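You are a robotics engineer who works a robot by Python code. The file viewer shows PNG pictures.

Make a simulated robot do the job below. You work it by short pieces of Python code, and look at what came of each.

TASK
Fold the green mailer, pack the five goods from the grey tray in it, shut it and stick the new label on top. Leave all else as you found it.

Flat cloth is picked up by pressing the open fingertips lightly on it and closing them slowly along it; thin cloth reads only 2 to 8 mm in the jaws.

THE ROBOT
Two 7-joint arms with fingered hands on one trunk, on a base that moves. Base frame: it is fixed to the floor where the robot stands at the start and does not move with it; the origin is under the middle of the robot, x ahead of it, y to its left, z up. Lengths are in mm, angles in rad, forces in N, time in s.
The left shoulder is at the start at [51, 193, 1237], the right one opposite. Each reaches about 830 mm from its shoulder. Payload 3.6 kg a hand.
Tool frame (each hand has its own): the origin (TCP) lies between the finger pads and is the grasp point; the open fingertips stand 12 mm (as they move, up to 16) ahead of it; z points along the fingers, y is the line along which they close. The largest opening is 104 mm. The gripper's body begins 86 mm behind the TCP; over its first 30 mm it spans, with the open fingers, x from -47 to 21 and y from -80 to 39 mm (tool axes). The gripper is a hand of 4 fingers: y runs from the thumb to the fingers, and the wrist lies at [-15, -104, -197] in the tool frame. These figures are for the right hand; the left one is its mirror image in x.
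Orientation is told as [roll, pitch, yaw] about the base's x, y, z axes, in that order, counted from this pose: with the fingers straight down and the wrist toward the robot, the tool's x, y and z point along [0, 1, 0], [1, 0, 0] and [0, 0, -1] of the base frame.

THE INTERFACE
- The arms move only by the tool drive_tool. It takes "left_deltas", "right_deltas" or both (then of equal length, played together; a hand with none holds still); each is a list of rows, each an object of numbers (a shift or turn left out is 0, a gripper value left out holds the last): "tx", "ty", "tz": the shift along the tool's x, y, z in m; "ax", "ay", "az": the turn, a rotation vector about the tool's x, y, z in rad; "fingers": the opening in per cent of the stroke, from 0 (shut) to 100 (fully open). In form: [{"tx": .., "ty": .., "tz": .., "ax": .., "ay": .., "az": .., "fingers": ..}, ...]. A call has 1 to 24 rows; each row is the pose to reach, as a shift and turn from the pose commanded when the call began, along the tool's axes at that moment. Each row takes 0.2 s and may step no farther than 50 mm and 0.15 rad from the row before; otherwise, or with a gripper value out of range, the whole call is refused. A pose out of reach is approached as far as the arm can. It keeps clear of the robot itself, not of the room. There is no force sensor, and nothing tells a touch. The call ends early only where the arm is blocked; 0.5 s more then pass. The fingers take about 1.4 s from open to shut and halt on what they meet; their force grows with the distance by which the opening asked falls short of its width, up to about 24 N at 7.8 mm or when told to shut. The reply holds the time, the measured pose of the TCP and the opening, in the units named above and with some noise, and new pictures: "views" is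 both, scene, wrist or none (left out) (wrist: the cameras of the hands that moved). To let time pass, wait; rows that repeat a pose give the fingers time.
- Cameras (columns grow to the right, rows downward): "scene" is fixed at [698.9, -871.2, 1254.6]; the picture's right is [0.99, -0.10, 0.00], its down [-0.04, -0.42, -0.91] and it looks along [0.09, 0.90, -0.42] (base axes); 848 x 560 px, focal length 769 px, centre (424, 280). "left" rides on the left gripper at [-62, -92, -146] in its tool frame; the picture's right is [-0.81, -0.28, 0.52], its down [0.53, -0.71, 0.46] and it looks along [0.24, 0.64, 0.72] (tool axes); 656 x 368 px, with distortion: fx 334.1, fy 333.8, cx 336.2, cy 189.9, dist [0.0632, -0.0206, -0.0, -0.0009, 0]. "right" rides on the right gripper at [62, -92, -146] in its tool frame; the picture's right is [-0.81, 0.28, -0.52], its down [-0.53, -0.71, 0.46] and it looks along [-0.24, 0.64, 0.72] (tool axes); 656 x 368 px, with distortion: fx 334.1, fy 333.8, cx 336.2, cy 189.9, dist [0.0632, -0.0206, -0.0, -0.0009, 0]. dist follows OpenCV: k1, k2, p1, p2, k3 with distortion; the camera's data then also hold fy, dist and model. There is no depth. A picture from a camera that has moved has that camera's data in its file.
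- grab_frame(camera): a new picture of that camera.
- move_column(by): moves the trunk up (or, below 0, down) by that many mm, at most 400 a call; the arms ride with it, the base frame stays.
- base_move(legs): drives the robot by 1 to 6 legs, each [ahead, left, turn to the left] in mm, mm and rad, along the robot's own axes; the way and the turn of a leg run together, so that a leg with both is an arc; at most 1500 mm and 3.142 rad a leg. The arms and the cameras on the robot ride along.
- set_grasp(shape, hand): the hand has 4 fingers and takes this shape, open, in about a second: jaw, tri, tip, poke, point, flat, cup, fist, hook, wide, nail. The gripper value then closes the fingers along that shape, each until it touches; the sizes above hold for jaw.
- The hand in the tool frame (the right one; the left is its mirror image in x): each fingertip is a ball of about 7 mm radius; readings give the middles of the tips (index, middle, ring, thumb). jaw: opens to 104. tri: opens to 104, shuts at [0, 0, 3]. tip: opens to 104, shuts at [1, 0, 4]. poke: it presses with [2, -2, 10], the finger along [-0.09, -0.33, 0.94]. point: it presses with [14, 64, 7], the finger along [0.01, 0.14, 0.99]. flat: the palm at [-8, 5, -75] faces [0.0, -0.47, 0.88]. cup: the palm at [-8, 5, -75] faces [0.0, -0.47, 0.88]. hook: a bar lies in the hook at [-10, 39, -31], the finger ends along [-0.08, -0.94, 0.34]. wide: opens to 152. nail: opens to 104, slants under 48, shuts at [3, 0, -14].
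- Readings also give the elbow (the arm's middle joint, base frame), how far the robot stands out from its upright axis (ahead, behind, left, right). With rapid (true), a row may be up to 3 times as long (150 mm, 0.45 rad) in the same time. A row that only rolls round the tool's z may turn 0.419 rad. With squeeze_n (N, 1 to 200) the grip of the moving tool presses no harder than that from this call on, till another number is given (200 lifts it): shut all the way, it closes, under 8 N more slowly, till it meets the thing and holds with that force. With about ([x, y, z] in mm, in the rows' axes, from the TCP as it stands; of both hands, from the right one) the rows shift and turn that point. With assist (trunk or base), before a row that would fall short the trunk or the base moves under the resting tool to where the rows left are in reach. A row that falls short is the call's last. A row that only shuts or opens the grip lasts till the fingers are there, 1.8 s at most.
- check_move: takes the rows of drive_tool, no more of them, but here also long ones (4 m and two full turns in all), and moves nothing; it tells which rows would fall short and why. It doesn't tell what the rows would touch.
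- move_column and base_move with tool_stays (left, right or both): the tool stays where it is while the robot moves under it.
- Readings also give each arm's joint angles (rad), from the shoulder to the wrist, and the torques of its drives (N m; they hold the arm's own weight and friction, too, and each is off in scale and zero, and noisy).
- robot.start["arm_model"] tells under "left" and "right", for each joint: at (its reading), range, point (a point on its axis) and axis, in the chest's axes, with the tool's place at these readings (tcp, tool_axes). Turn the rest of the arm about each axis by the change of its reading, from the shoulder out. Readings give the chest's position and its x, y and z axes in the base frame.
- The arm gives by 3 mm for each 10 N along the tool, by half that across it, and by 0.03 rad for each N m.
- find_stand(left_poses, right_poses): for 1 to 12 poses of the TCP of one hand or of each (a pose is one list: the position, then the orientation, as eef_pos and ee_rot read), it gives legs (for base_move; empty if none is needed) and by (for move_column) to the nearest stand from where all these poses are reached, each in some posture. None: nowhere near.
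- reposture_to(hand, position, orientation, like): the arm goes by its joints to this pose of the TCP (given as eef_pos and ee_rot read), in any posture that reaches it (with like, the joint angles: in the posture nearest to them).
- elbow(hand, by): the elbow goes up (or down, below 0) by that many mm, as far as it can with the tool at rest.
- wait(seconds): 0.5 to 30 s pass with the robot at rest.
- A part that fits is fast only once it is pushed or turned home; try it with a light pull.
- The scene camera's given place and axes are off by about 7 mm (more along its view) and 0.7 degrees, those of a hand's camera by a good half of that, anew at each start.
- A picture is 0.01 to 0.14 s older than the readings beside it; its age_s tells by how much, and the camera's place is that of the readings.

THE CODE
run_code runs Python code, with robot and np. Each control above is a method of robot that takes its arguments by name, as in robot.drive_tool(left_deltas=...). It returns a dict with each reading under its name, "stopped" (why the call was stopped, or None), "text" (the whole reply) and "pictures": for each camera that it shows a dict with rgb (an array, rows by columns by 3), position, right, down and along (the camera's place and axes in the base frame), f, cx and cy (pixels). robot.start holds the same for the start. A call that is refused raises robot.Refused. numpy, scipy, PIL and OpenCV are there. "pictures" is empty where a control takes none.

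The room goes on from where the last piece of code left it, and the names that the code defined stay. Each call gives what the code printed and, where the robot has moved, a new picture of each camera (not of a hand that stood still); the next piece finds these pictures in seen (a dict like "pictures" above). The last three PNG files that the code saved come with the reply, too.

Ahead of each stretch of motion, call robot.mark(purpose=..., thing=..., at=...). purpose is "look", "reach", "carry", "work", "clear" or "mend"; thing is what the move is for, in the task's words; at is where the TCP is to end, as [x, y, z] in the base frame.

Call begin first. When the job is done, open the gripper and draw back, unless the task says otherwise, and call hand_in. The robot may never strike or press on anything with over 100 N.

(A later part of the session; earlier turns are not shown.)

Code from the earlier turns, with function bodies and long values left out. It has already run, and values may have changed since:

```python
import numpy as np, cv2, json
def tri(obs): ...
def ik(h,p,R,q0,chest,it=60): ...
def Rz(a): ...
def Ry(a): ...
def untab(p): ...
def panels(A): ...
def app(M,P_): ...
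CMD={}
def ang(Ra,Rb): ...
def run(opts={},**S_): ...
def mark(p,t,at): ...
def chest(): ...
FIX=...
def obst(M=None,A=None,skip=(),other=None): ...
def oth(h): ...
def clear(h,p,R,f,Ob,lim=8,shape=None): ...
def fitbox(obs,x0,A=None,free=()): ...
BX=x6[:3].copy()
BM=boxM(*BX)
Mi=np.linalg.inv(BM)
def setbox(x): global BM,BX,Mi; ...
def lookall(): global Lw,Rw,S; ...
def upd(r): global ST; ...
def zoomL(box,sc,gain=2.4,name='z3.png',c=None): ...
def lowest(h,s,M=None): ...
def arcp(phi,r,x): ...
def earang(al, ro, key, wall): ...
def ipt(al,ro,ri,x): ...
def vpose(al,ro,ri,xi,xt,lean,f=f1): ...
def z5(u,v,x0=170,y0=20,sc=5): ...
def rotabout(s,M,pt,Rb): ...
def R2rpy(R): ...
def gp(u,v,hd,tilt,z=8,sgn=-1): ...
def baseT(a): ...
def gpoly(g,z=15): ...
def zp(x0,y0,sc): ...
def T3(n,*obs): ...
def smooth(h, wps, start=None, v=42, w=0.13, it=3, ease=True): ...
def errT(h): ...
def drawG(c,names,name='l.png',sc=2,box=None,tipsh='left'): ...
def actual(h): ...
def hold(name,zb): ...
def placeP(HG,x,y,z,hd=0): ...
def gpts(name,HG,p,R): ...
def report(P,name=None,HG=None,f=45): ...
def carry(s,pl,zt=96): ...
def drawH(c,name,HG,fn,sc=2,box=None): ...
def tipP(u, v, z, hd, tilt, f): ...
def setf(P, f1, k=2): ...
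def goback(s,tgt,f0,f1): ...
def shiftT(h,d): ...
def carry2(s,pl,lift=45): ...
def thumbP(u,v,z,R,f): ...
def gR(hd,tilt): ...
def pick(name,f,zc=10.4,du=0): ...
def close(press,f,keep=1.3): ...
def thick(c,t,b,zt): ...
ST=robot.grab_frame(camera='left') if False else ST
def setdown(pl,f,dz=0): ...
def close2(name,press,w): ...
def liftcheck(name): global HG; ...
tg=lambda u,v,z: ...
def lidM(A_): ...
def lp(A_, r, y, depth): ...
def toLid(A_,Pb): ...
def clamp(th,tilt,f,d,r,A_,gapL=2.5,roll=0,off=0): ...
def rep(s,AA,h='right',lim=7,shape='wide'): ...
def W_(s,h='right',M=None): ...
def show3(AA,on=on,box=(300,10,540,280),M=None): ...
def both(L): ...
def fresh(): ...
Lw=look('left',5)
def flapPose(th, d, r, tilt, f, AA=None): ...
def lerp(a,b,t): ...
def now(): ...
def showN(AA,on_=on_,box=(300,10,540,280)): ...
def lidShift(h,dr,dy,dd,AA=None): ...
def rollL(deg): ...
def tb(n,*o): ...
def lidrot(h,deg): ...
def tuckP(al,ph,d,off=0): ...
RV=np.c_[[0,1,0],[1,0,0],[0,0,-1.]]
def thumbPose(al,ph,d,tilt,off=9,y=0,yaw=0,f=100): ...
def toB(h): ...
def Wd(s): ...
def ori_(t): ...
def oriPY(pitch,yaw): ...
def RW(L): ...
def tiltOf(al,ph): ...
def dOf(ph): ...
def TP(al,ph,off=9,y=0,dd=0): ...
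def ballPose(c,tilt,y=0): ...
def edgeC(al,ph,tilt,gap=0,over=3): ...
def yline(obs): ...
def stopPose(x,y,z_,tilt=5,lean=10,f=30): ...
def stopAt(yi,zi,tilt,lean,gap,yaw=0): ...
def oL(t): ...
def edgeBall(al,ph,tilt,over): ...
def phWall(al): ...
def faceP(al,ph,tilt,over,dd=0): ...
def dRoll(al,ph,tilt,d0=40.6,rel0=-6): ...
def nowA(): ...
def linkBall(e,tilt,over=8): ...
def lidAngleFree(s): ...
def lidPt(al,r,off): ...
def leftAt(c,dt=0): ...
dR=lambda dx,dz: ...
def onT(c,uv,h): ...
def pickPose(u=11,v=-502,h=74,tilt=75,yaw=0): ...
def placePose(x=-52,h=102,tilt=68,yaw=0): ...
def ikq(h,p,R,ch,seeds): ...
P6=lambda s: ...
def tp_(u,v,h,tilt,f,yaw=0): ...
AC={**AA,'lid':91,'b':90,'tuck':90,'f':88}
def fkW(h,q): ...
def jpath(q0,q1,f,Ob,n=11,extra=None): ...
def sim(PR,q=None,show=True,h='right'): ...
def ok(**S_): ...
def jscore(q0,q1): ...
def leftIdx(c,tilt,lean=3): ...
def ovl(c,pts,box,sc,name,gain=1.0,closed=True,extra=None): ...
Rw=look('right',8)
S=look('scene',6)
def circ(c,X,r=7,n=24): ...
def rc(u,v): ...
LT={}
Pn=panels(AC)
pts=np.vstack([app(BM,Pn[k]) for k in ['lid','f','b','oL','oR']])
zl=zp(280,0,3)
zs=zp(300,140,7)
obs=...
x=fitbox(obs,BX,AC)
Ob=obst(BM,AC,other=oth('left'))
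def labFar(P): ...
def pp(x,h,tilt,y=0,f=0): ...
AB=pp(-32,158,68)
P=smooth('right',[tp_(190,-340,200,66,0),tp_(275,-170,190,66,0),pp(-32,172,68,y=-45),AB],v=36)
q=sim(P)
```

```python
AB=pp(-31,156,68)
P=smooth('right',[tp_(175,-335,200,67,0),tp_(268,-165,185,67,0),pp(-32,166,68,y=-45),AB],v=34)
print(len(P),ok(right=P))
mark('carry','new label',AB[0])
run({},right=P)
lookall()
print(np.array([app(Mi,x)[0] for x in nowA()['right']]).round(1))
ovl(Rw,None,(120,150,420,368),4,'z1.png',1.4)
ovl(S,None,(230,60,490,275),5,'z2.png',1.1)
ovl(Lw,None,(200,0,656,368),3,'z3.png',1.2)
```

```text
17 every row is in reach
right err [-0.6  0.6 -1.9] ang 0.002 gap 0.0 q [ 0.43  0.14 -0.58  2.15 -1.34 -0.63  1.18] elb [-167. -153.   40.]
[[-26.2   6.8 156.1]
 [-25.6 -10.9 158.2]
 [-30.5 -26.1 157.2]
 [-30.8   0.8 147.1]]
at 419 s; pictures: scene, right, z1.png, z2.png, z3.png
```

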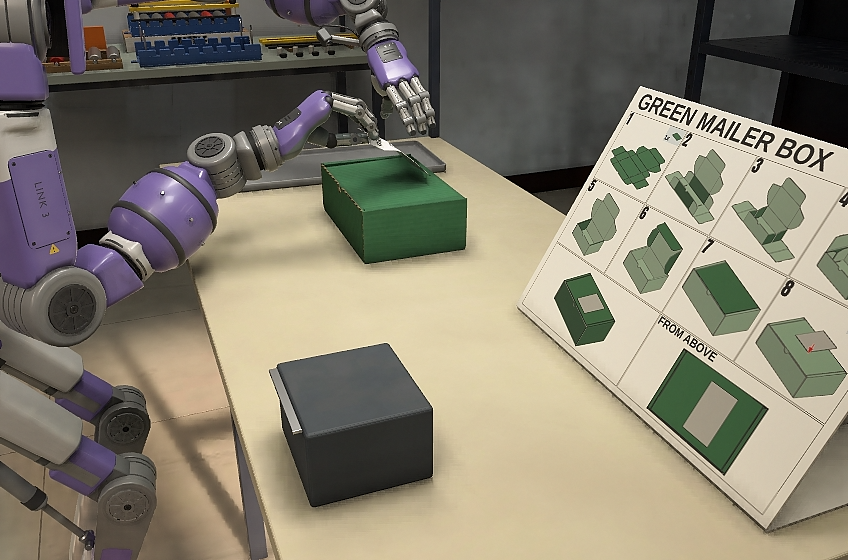

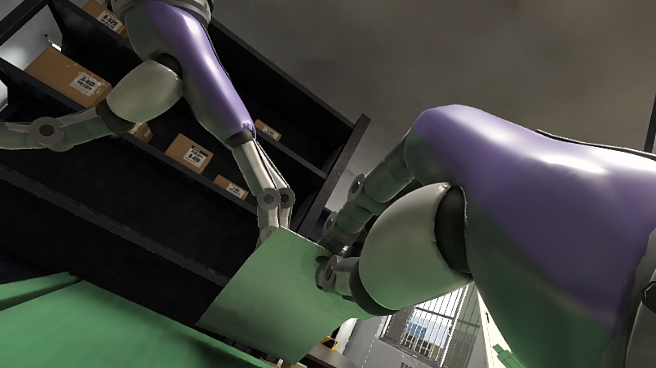

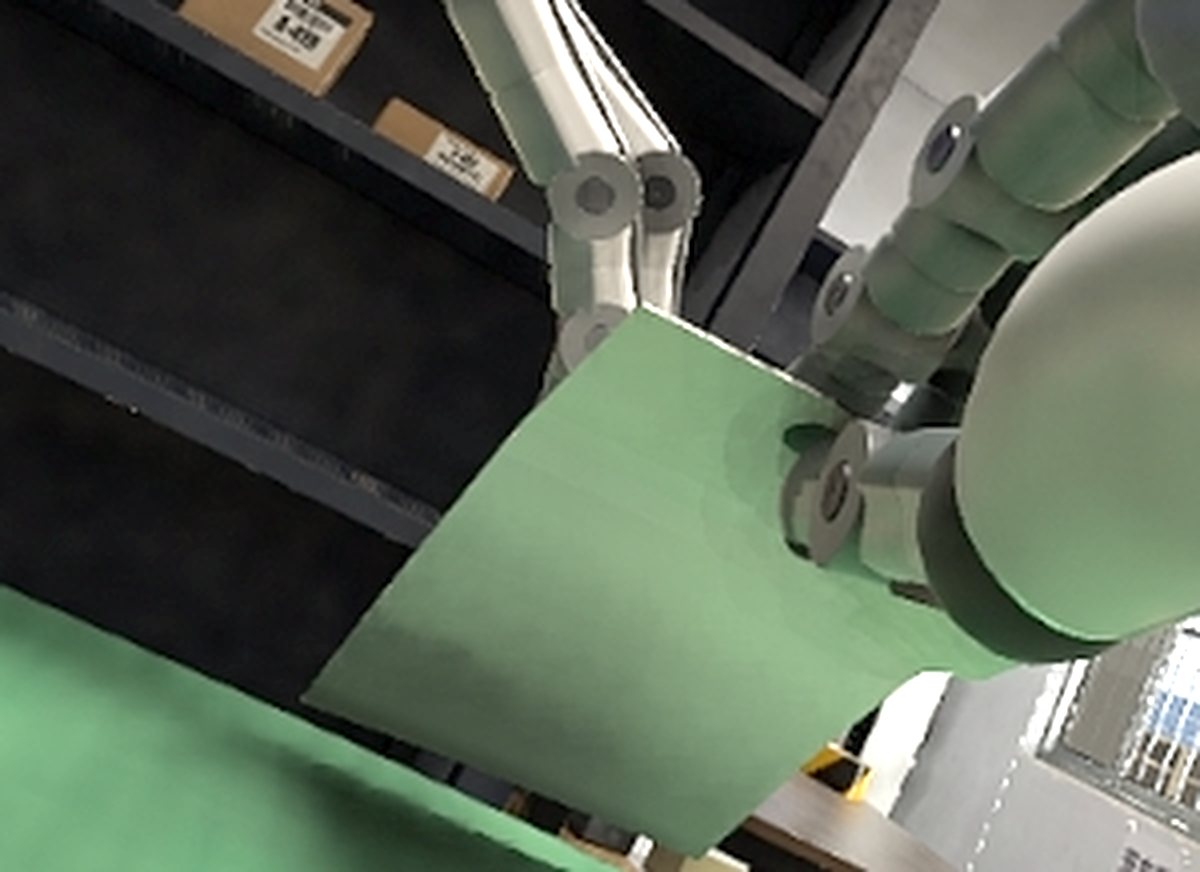

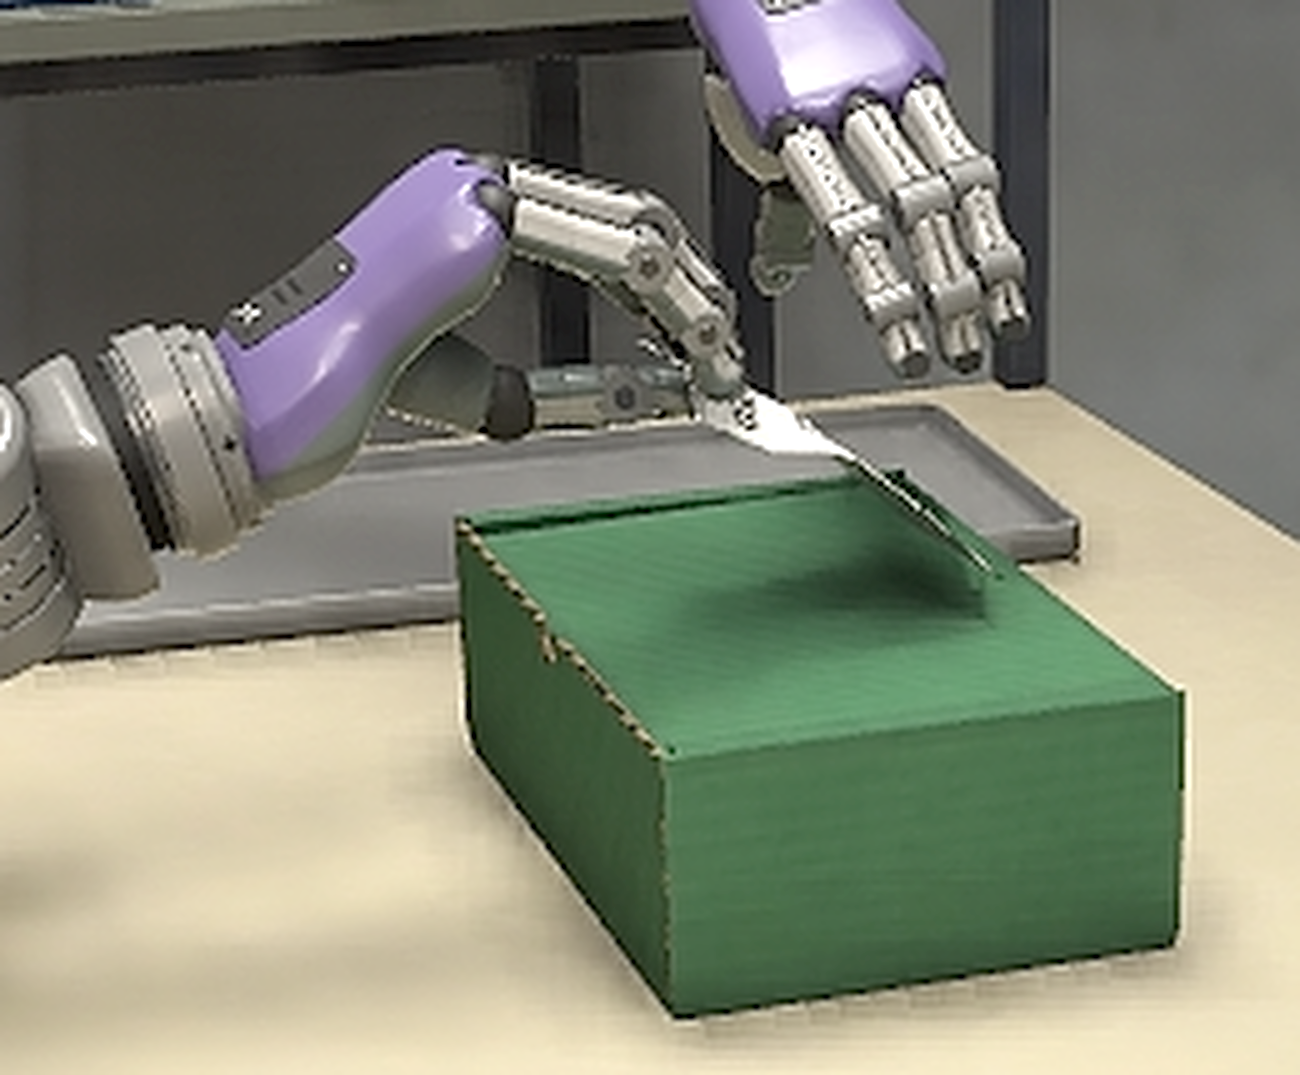

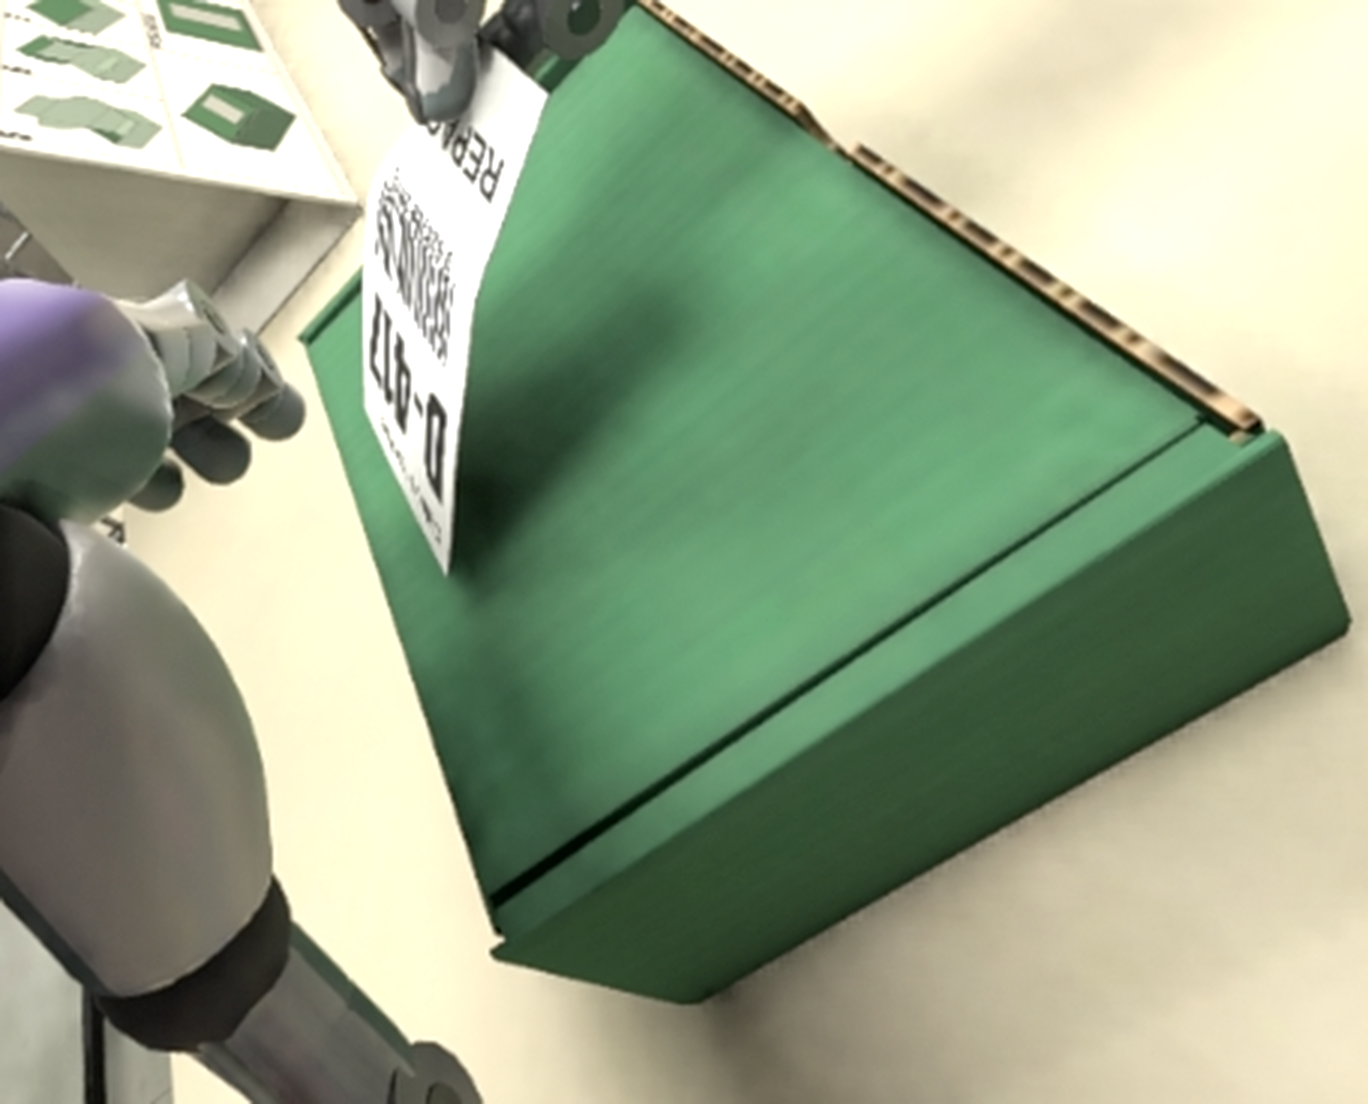

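```python
zr=zp(120,150,4);zs=zp(230,60,5);zl=zp(200,0,3)
for n,o in [('FR',[rc(697,858),(S,*zs(1002,582)),(Lw,*zl(364,405))]),('FL',[rc(303,697),(Lw,*zl(448,576))]),('NL',[rc(643,305),(Lw,*zl(549,95))])]:
    X,e=tri(o);print(n,app(Mi,X)[0].round(1),e)
print(np.round(robot.start['arm_model']['right']['range'],2).tolist())
q=ST['right_joint angles'];q1,e,mg,P_=ik('right',*CMD['right'],q,chest(),30);print(np.array([untab(x) for x in P_]).round())
ax=[P_[6]+(P_[4]-P_[6])/np.linalg.norm(P_[4]-P_[6])*d for d in range(0,260,20)]
ovl(S,np.array(ax),(0,90,330,360),4,'z1.png',1.2,extra=circ(S,ax[6],57,40))
```

```text
FR [ 53.7 -36.5  90.3] [2.3, 2.0, 0.4]
FL [49.4 39.6 88.9] [0.9, 0.9]
NL [-38.4  37.4 155.5] [0.7, 0.7]
[[-1.15, 2.97], [-0.4, 2.57], [-2.57, 2.57], [0.03, 2.51], [-2.86, 2.86], [-2.01, 2.01], [-3.0, 3.0]]
[[-164.  -56.  351.]
 [-164. -124.  351.]
 [-168. -143.  260.]
 [-153. -171.   42.]
 [ -77. -112.   53.]
 [  58.    5.  134.]
 [ 111.    4.  149.]]
at 419 s; pictures: z1.png
```

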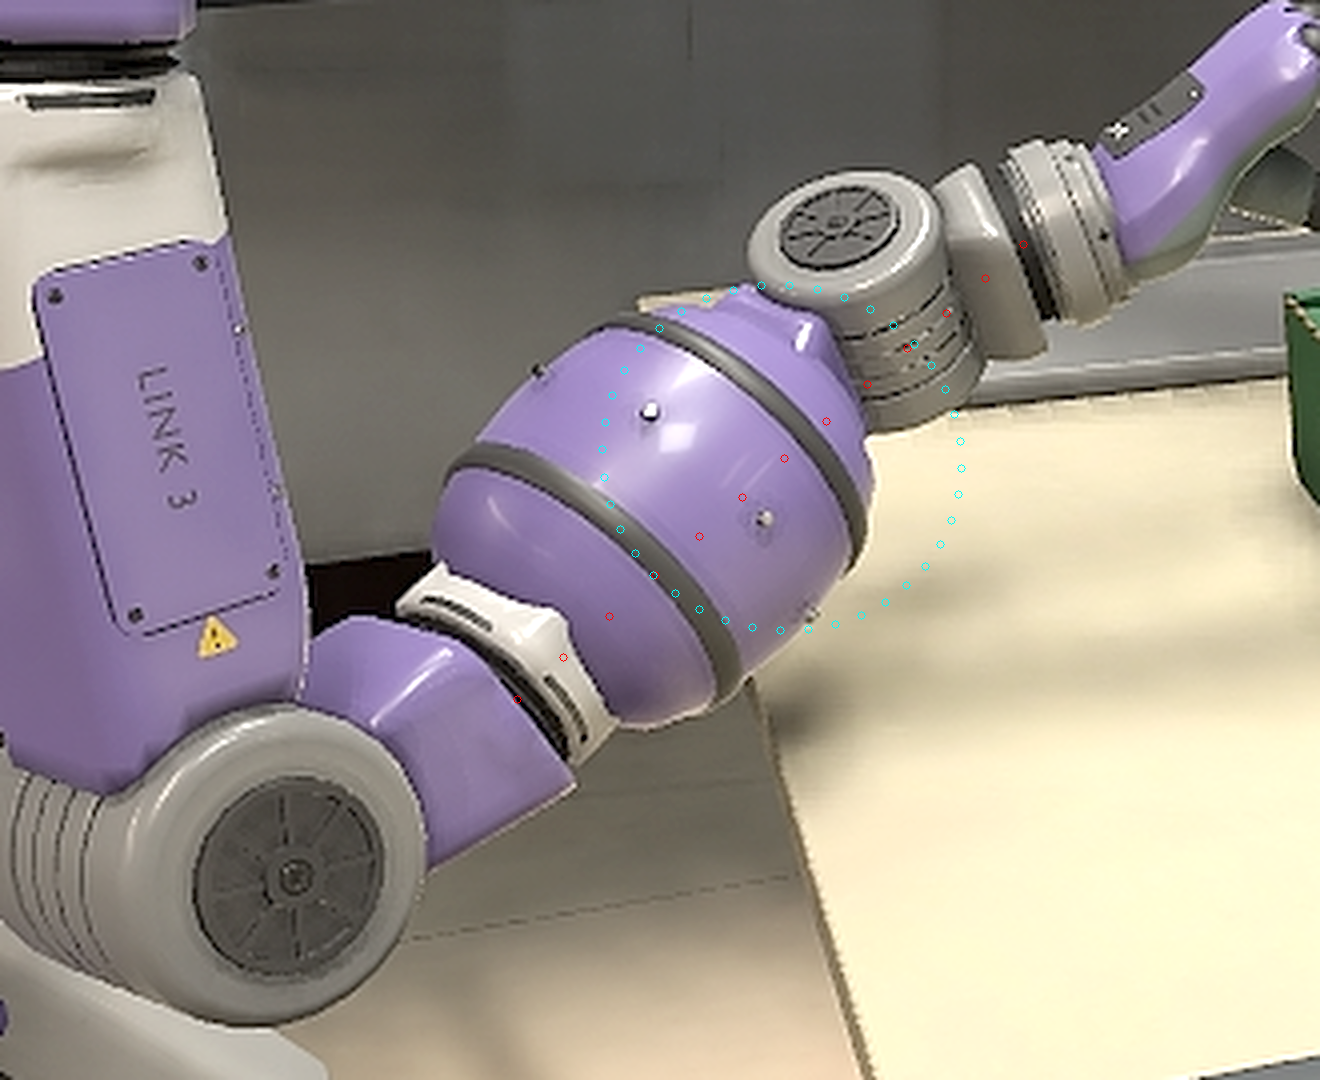

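```python
mark('carry','new label',CMD['right'][0])
r=upd(robot.elbow(hand='right',by=85));print(r['stopped'],np.round(r['right_joint angles'],2),untab(r['right_elbow']).round())
p,R=actual('right');print(app(Mi,p).round(1),app(Mi,CMD['right'][0]).round(1),ang(R,CMD['right'][1]))
def ppy(x,h,tilt,y=0,f=0,yaw=-1.2): return (app(BM,[x,y,h])[0],BM[:3,:3]@Rz(yaw)@Ry(-tilt)@RV,f)
LAY=[ppy(-25,146,68),ppy(-30,138,68),ppy(-36,128,67.5),ppy(-41,117,67),ppy(-44,108,66.5),ppy(-45.5,101,66)]
print(ok(right=LAY))
q=ST['right_joint angles']
for s in LAY:
    q,e,mg,P_=ik('right',s[0],s[1],q,chest(),12);a=(P_[4]-P_[5]);a/=np.linalg.norm(a)
    print(q.round(2),[untab(P_[5]+a*d).round().tolist() for d in (0,60,105,150)],clear('right',*s,Ob,25))
lookall();ovl(S,None,(0,20,490,360),2.6,'z1.png',1.1)
```

```text
None [ 1.05  0.59 -1.29  2.15 -1.14 -1.37  1.49] [ -16. -274.  118.]
[[-31.4   0.  154.4]] [[-31.  -0. 156.]] 0.003937966467361363
every row is in reach
[ 1.02  0.56 -1.26  2.11 -1.16 -1.35  1.5 ] [[63.0, 10.0, 124.0], [49.0, -48.0, 117.0], [39.0, -92.0, 111.0], [28.0, -135.0, 106.0]] W327 
[ 0.97  0.56 -1.24  2.1  -1.2  -1.33  1.51] [[58.0, 10.0, 116.0], [43.0, -48.0, 109.0], [32.0, -91.0, 104.0], [20.0, -134.0, 98.0]] W331 
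[ 0.93  0.55 -1.22  2.09 -1.23 -1.32  1.51] [[52.0, 10.0, 108.0], [36.0, -47.0, 101.0], [24.0, -90.0, 96.0], [12.0, -133.0, 91.0]] W333 
[ 0.89  0.54 -1.21  2.08 -1.26 -1.3   1.53] [[47.0, 10.0, 99.0], [30.0, -47.0, 93.0], [16.0, -90.0, 88.0], [3.0, -133.0, 83.0]] W337 f:th_5 20, lid:th_6 21, tuck:th_6 22
[ 0.85  0.54 -1.19  2.06 -1.28 -1.28  1.54] [[44.0, 10.0, 92.0], [25.0, -47.0, 86.0], [11.0, -89.0, 82.0], [-3.0, -132.0, 77.0]] W341 f:th_5 11, lid:th_6 12, tuck:th_6 13
[ 0.82  0.53 -1.17  2.05 -1.29 -1.26  1.54] [[42.0, 10.0, 87.0], [22.0, -46.0, 81.0], [8.0, -89.0, 77.0], [-7.0, -131.0, 73.0]] W344 table:wr3 21, f:th_5 5, lid:th_6 6, tuck:th_6 6
at 420 s; pictures: scene, z1.png
```

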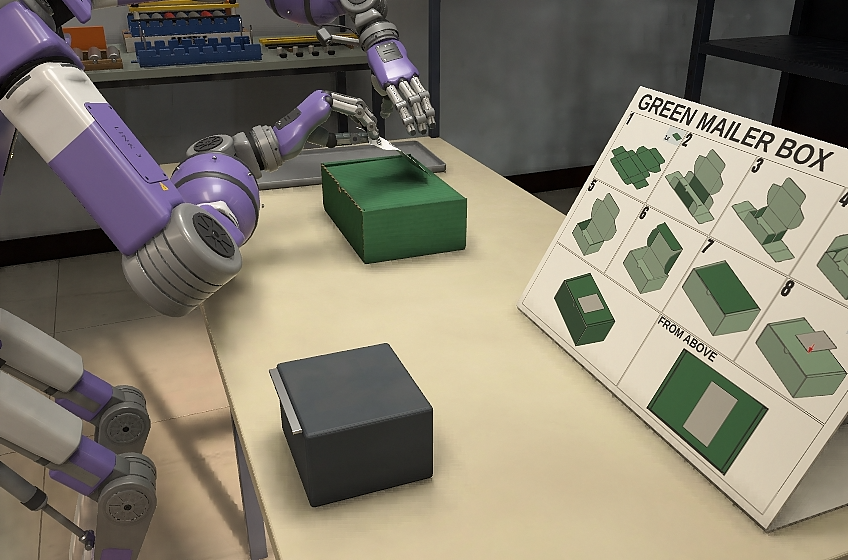

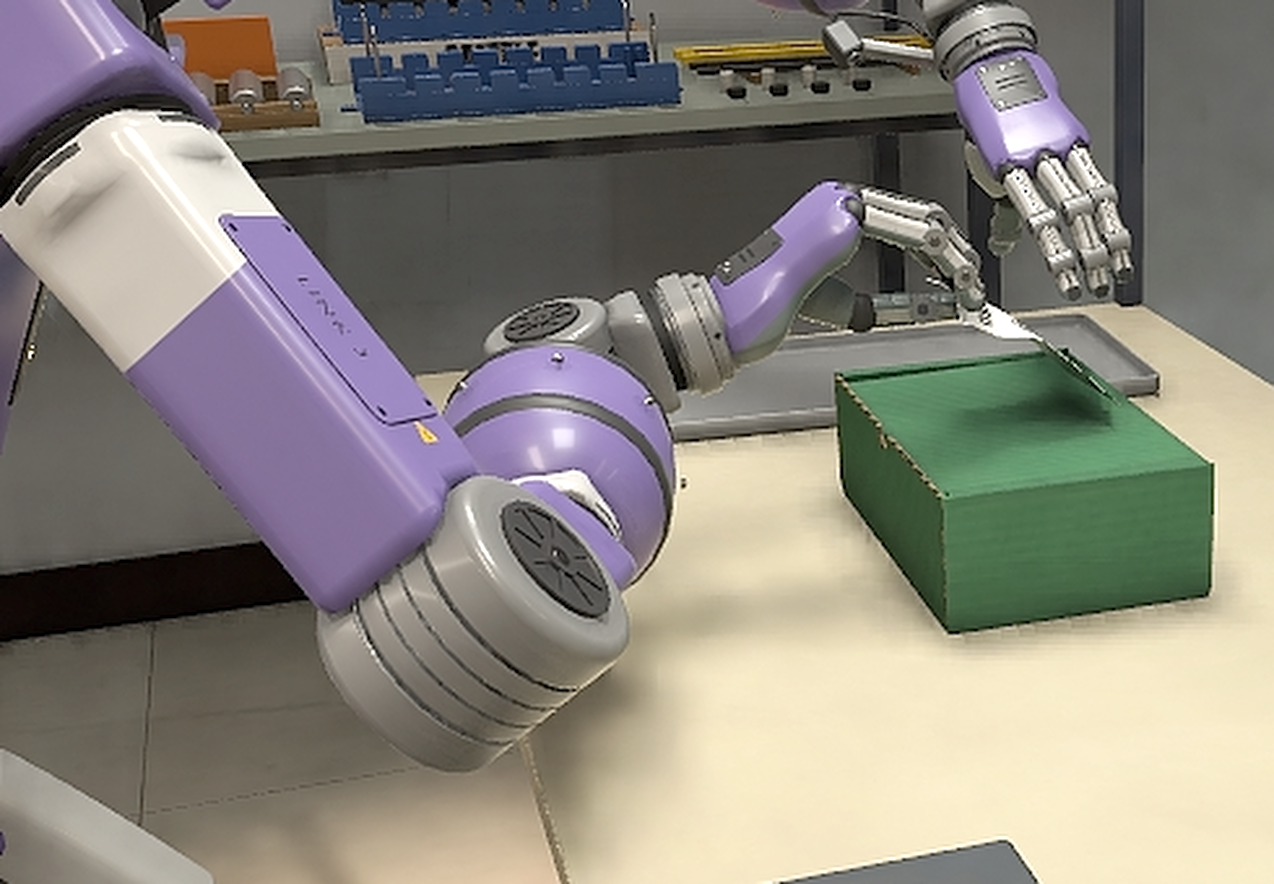

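```python
LAY=[ppy(-27,151,68),ppy(-25,145,68),ppy(-30,138,67.5),ppy(-36,128,66.5),ppy(-41,117,65),ppy(-43.5,108,64),ppy(-45,101,63)]
print(ok(right=LAY),clear('right',*LAY[-1],Ob,30))
mark('carry','new label',LAY[-1][0])
run({},right=LAY)
lookall()
print(np.array([app(Mi,x)[0] for x in nowA()['right']]).round(1))
LG=app(BM,np.array([[58.5,38.5,79],[58.5,-38.5,79],[-56.5,38.5,76],[-56.5,-38.5,76]]))
ovl(Rw,None,(60,120,420,368),3.5,'z1.png',1.4)
ovl(S,LG,(260,90,490,275),6,'z2.png',1.1)
ovl(Lw,LG,(240,0,656,368),3,'z3.png',1.2)
```

```text
every row is in reach W332 f:th_5 6, lid:th_6 7, tuck:th_6 7
right err [-0.2 -0.5  0.8] ang 0.003 gap 0.0 q [ 0.98  0.57 -1.33  2.09 -1.16 -1.4   1.54] elb [ -34. -267.  107.]
[[-39.3   5.1 103.9]
 [-39.4 -11.4 104.8]
 [-44.6 -27.6 103.8]
 [-44.9  -0.6  94.8]]
at 422 s; pictures: scene, right, z1.png, z2.png, z3.png
```

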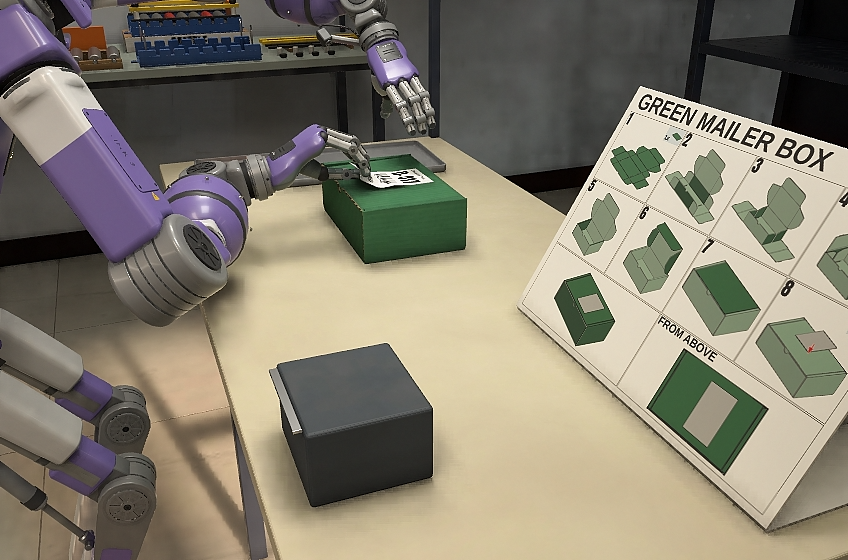

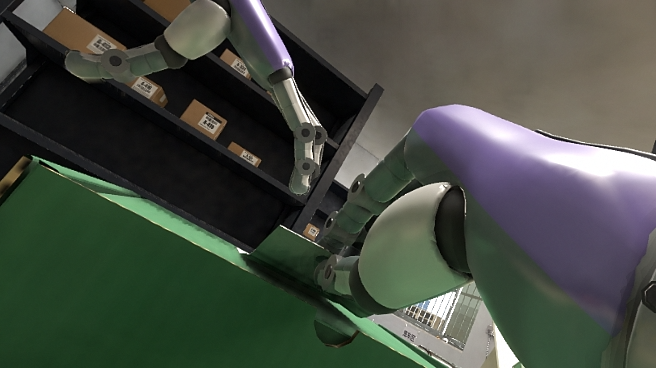

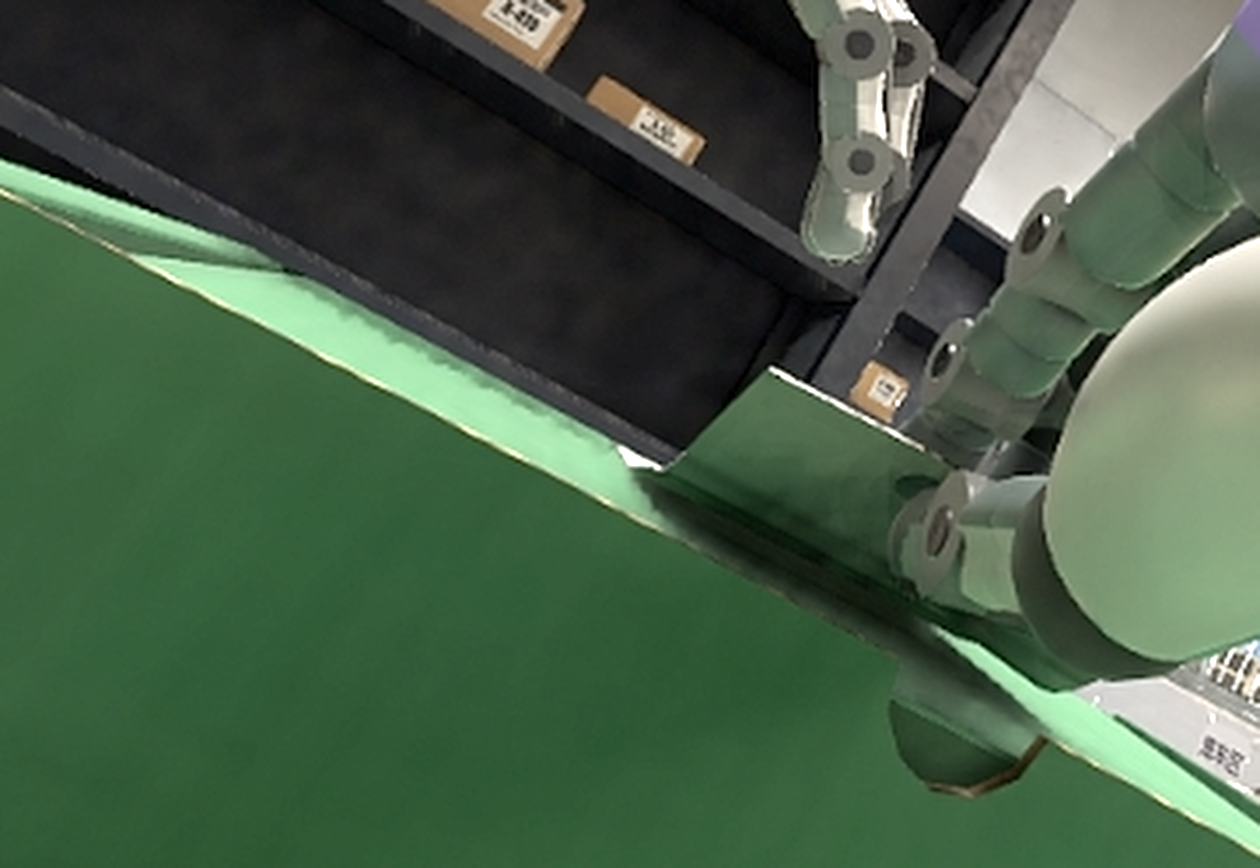

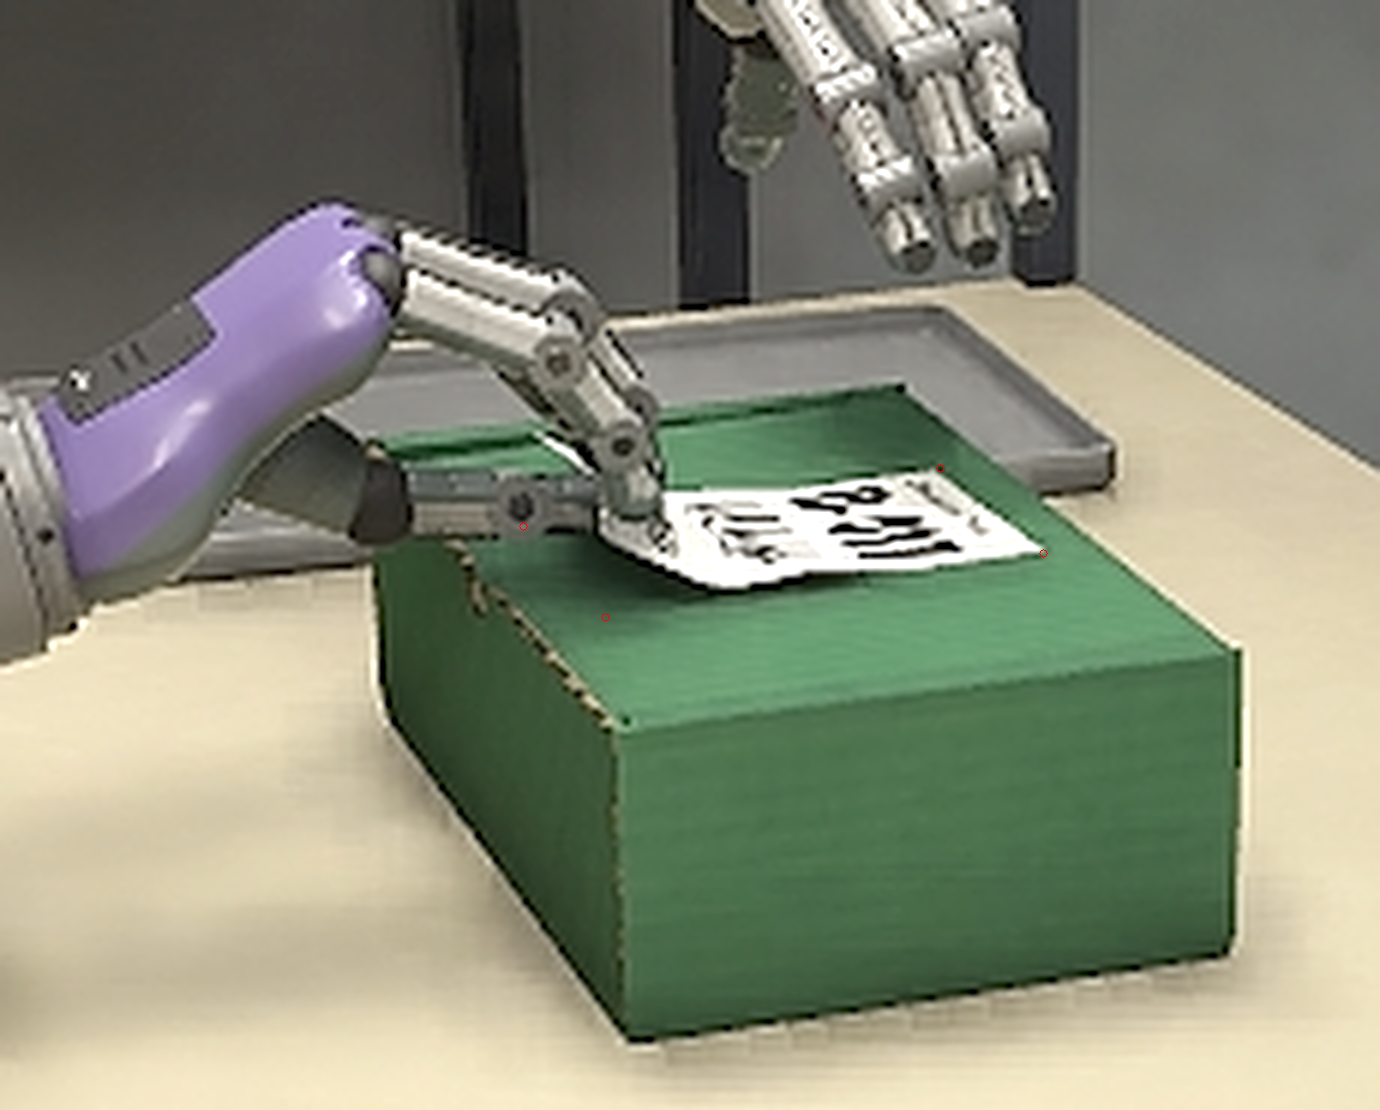

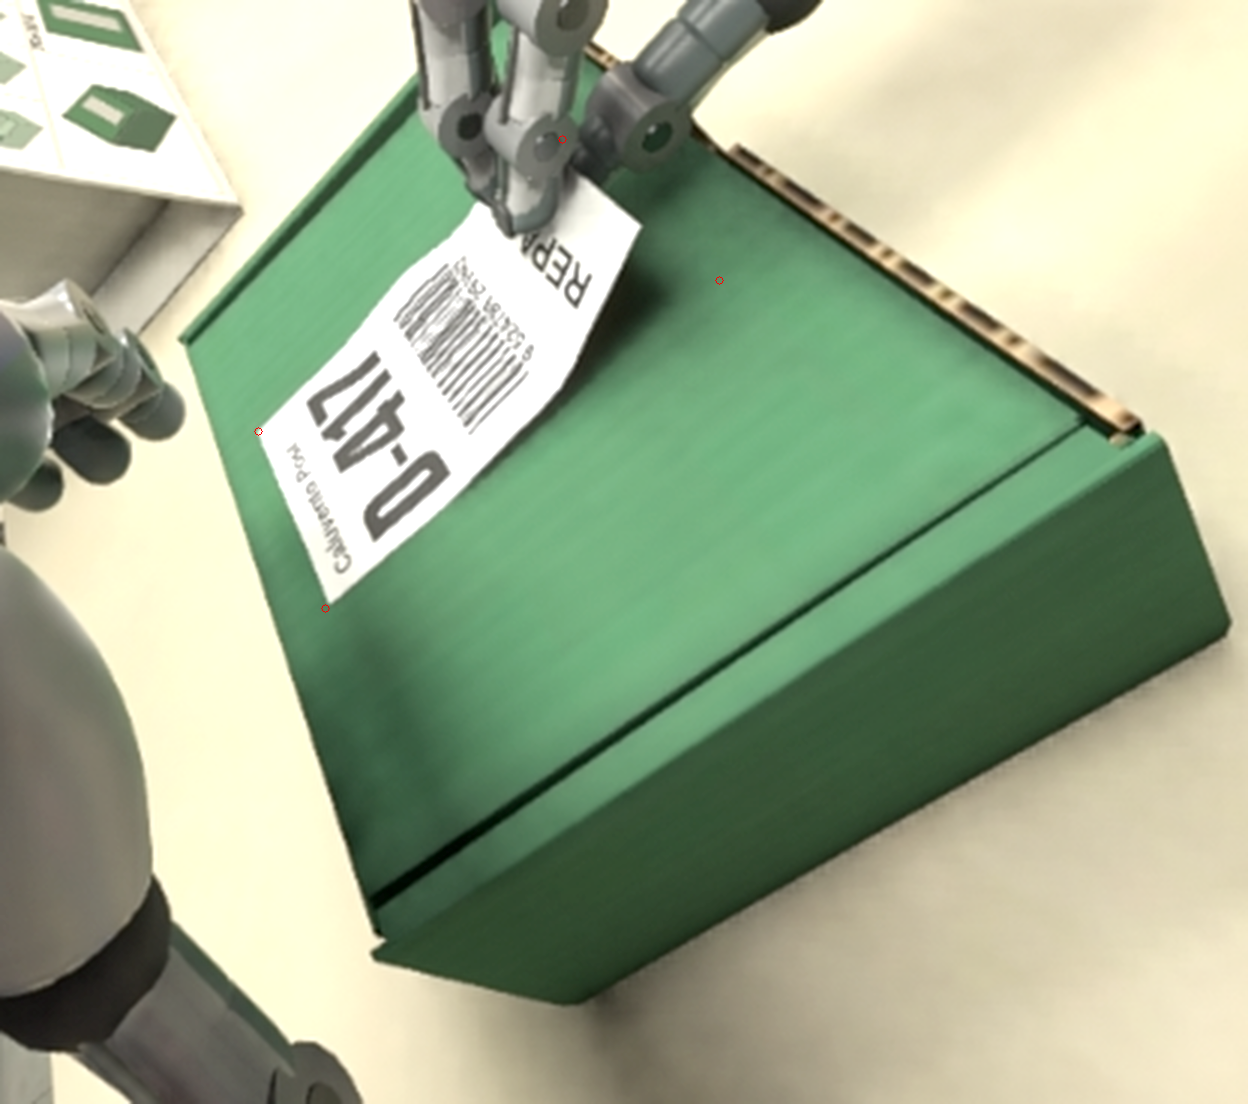

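```python
PIN=leftIdx((29,1,82.5),7)
Ob=obst(BM,AC,other=oth('right'))
P=smooth('left',[leftIdx((29,1,112),7),leftIdx((29,1,94),7)],v=22,ease=False)+[leftIdx((29,1,z),7) for z in (88.5,85,82.5)]
print(len(P),ok(left=P),clear('left',*PIN,Ob,30))
tq0=np.array(ST['left_joint torques']) if 'left_joint torques' in ST else None
print([k for k in ST if 'left' in k])
mark('work','new label',PIN[0])
run({},left=P)
lookall()
print(np.array([app(Mi,x)[0] for x in nowA()['left']]).round(1))
ovl(Rw,None,(60,120,420,368),3.5,'z1.png',1.4)
ovl(S,LG,(260,90,490,275),6,'z2.png',1.1)
ovl(Lw,LG,(200,0,616,368),3,'z3.png',1.2)
```

```text
6 every row is in reach W505 b:f2_9 8, lid:f0_9 -3, bL:th_5 25, dL:th_5 28, oL:th_5 19, iL:th_5 25
['left_eef_pos', 'left_ee_rot', 'left_finger_gap', 'left_shape', 'left_fingertips', 'left_joint angles', 'left_joint torques', 'left_elbow', 'trunk travel left (down, up)']
left err [-0.2 -1.1 -0.6] ang 0.017 gap 151.5 q [ 2.05  0.49 -1.84  1.25  2.26 -0.81 -1.21] elb [122. 383. 335.]
[[ 26.8  -0.9  84.6]
 [ 44.   -2.4  85.6]
 [ 59.6  -2.3  89.5]
 [ 35.7 164.2  72.4]]
at 424 s; pictures: scene, left, z1.png, z2.png, z3.png
```

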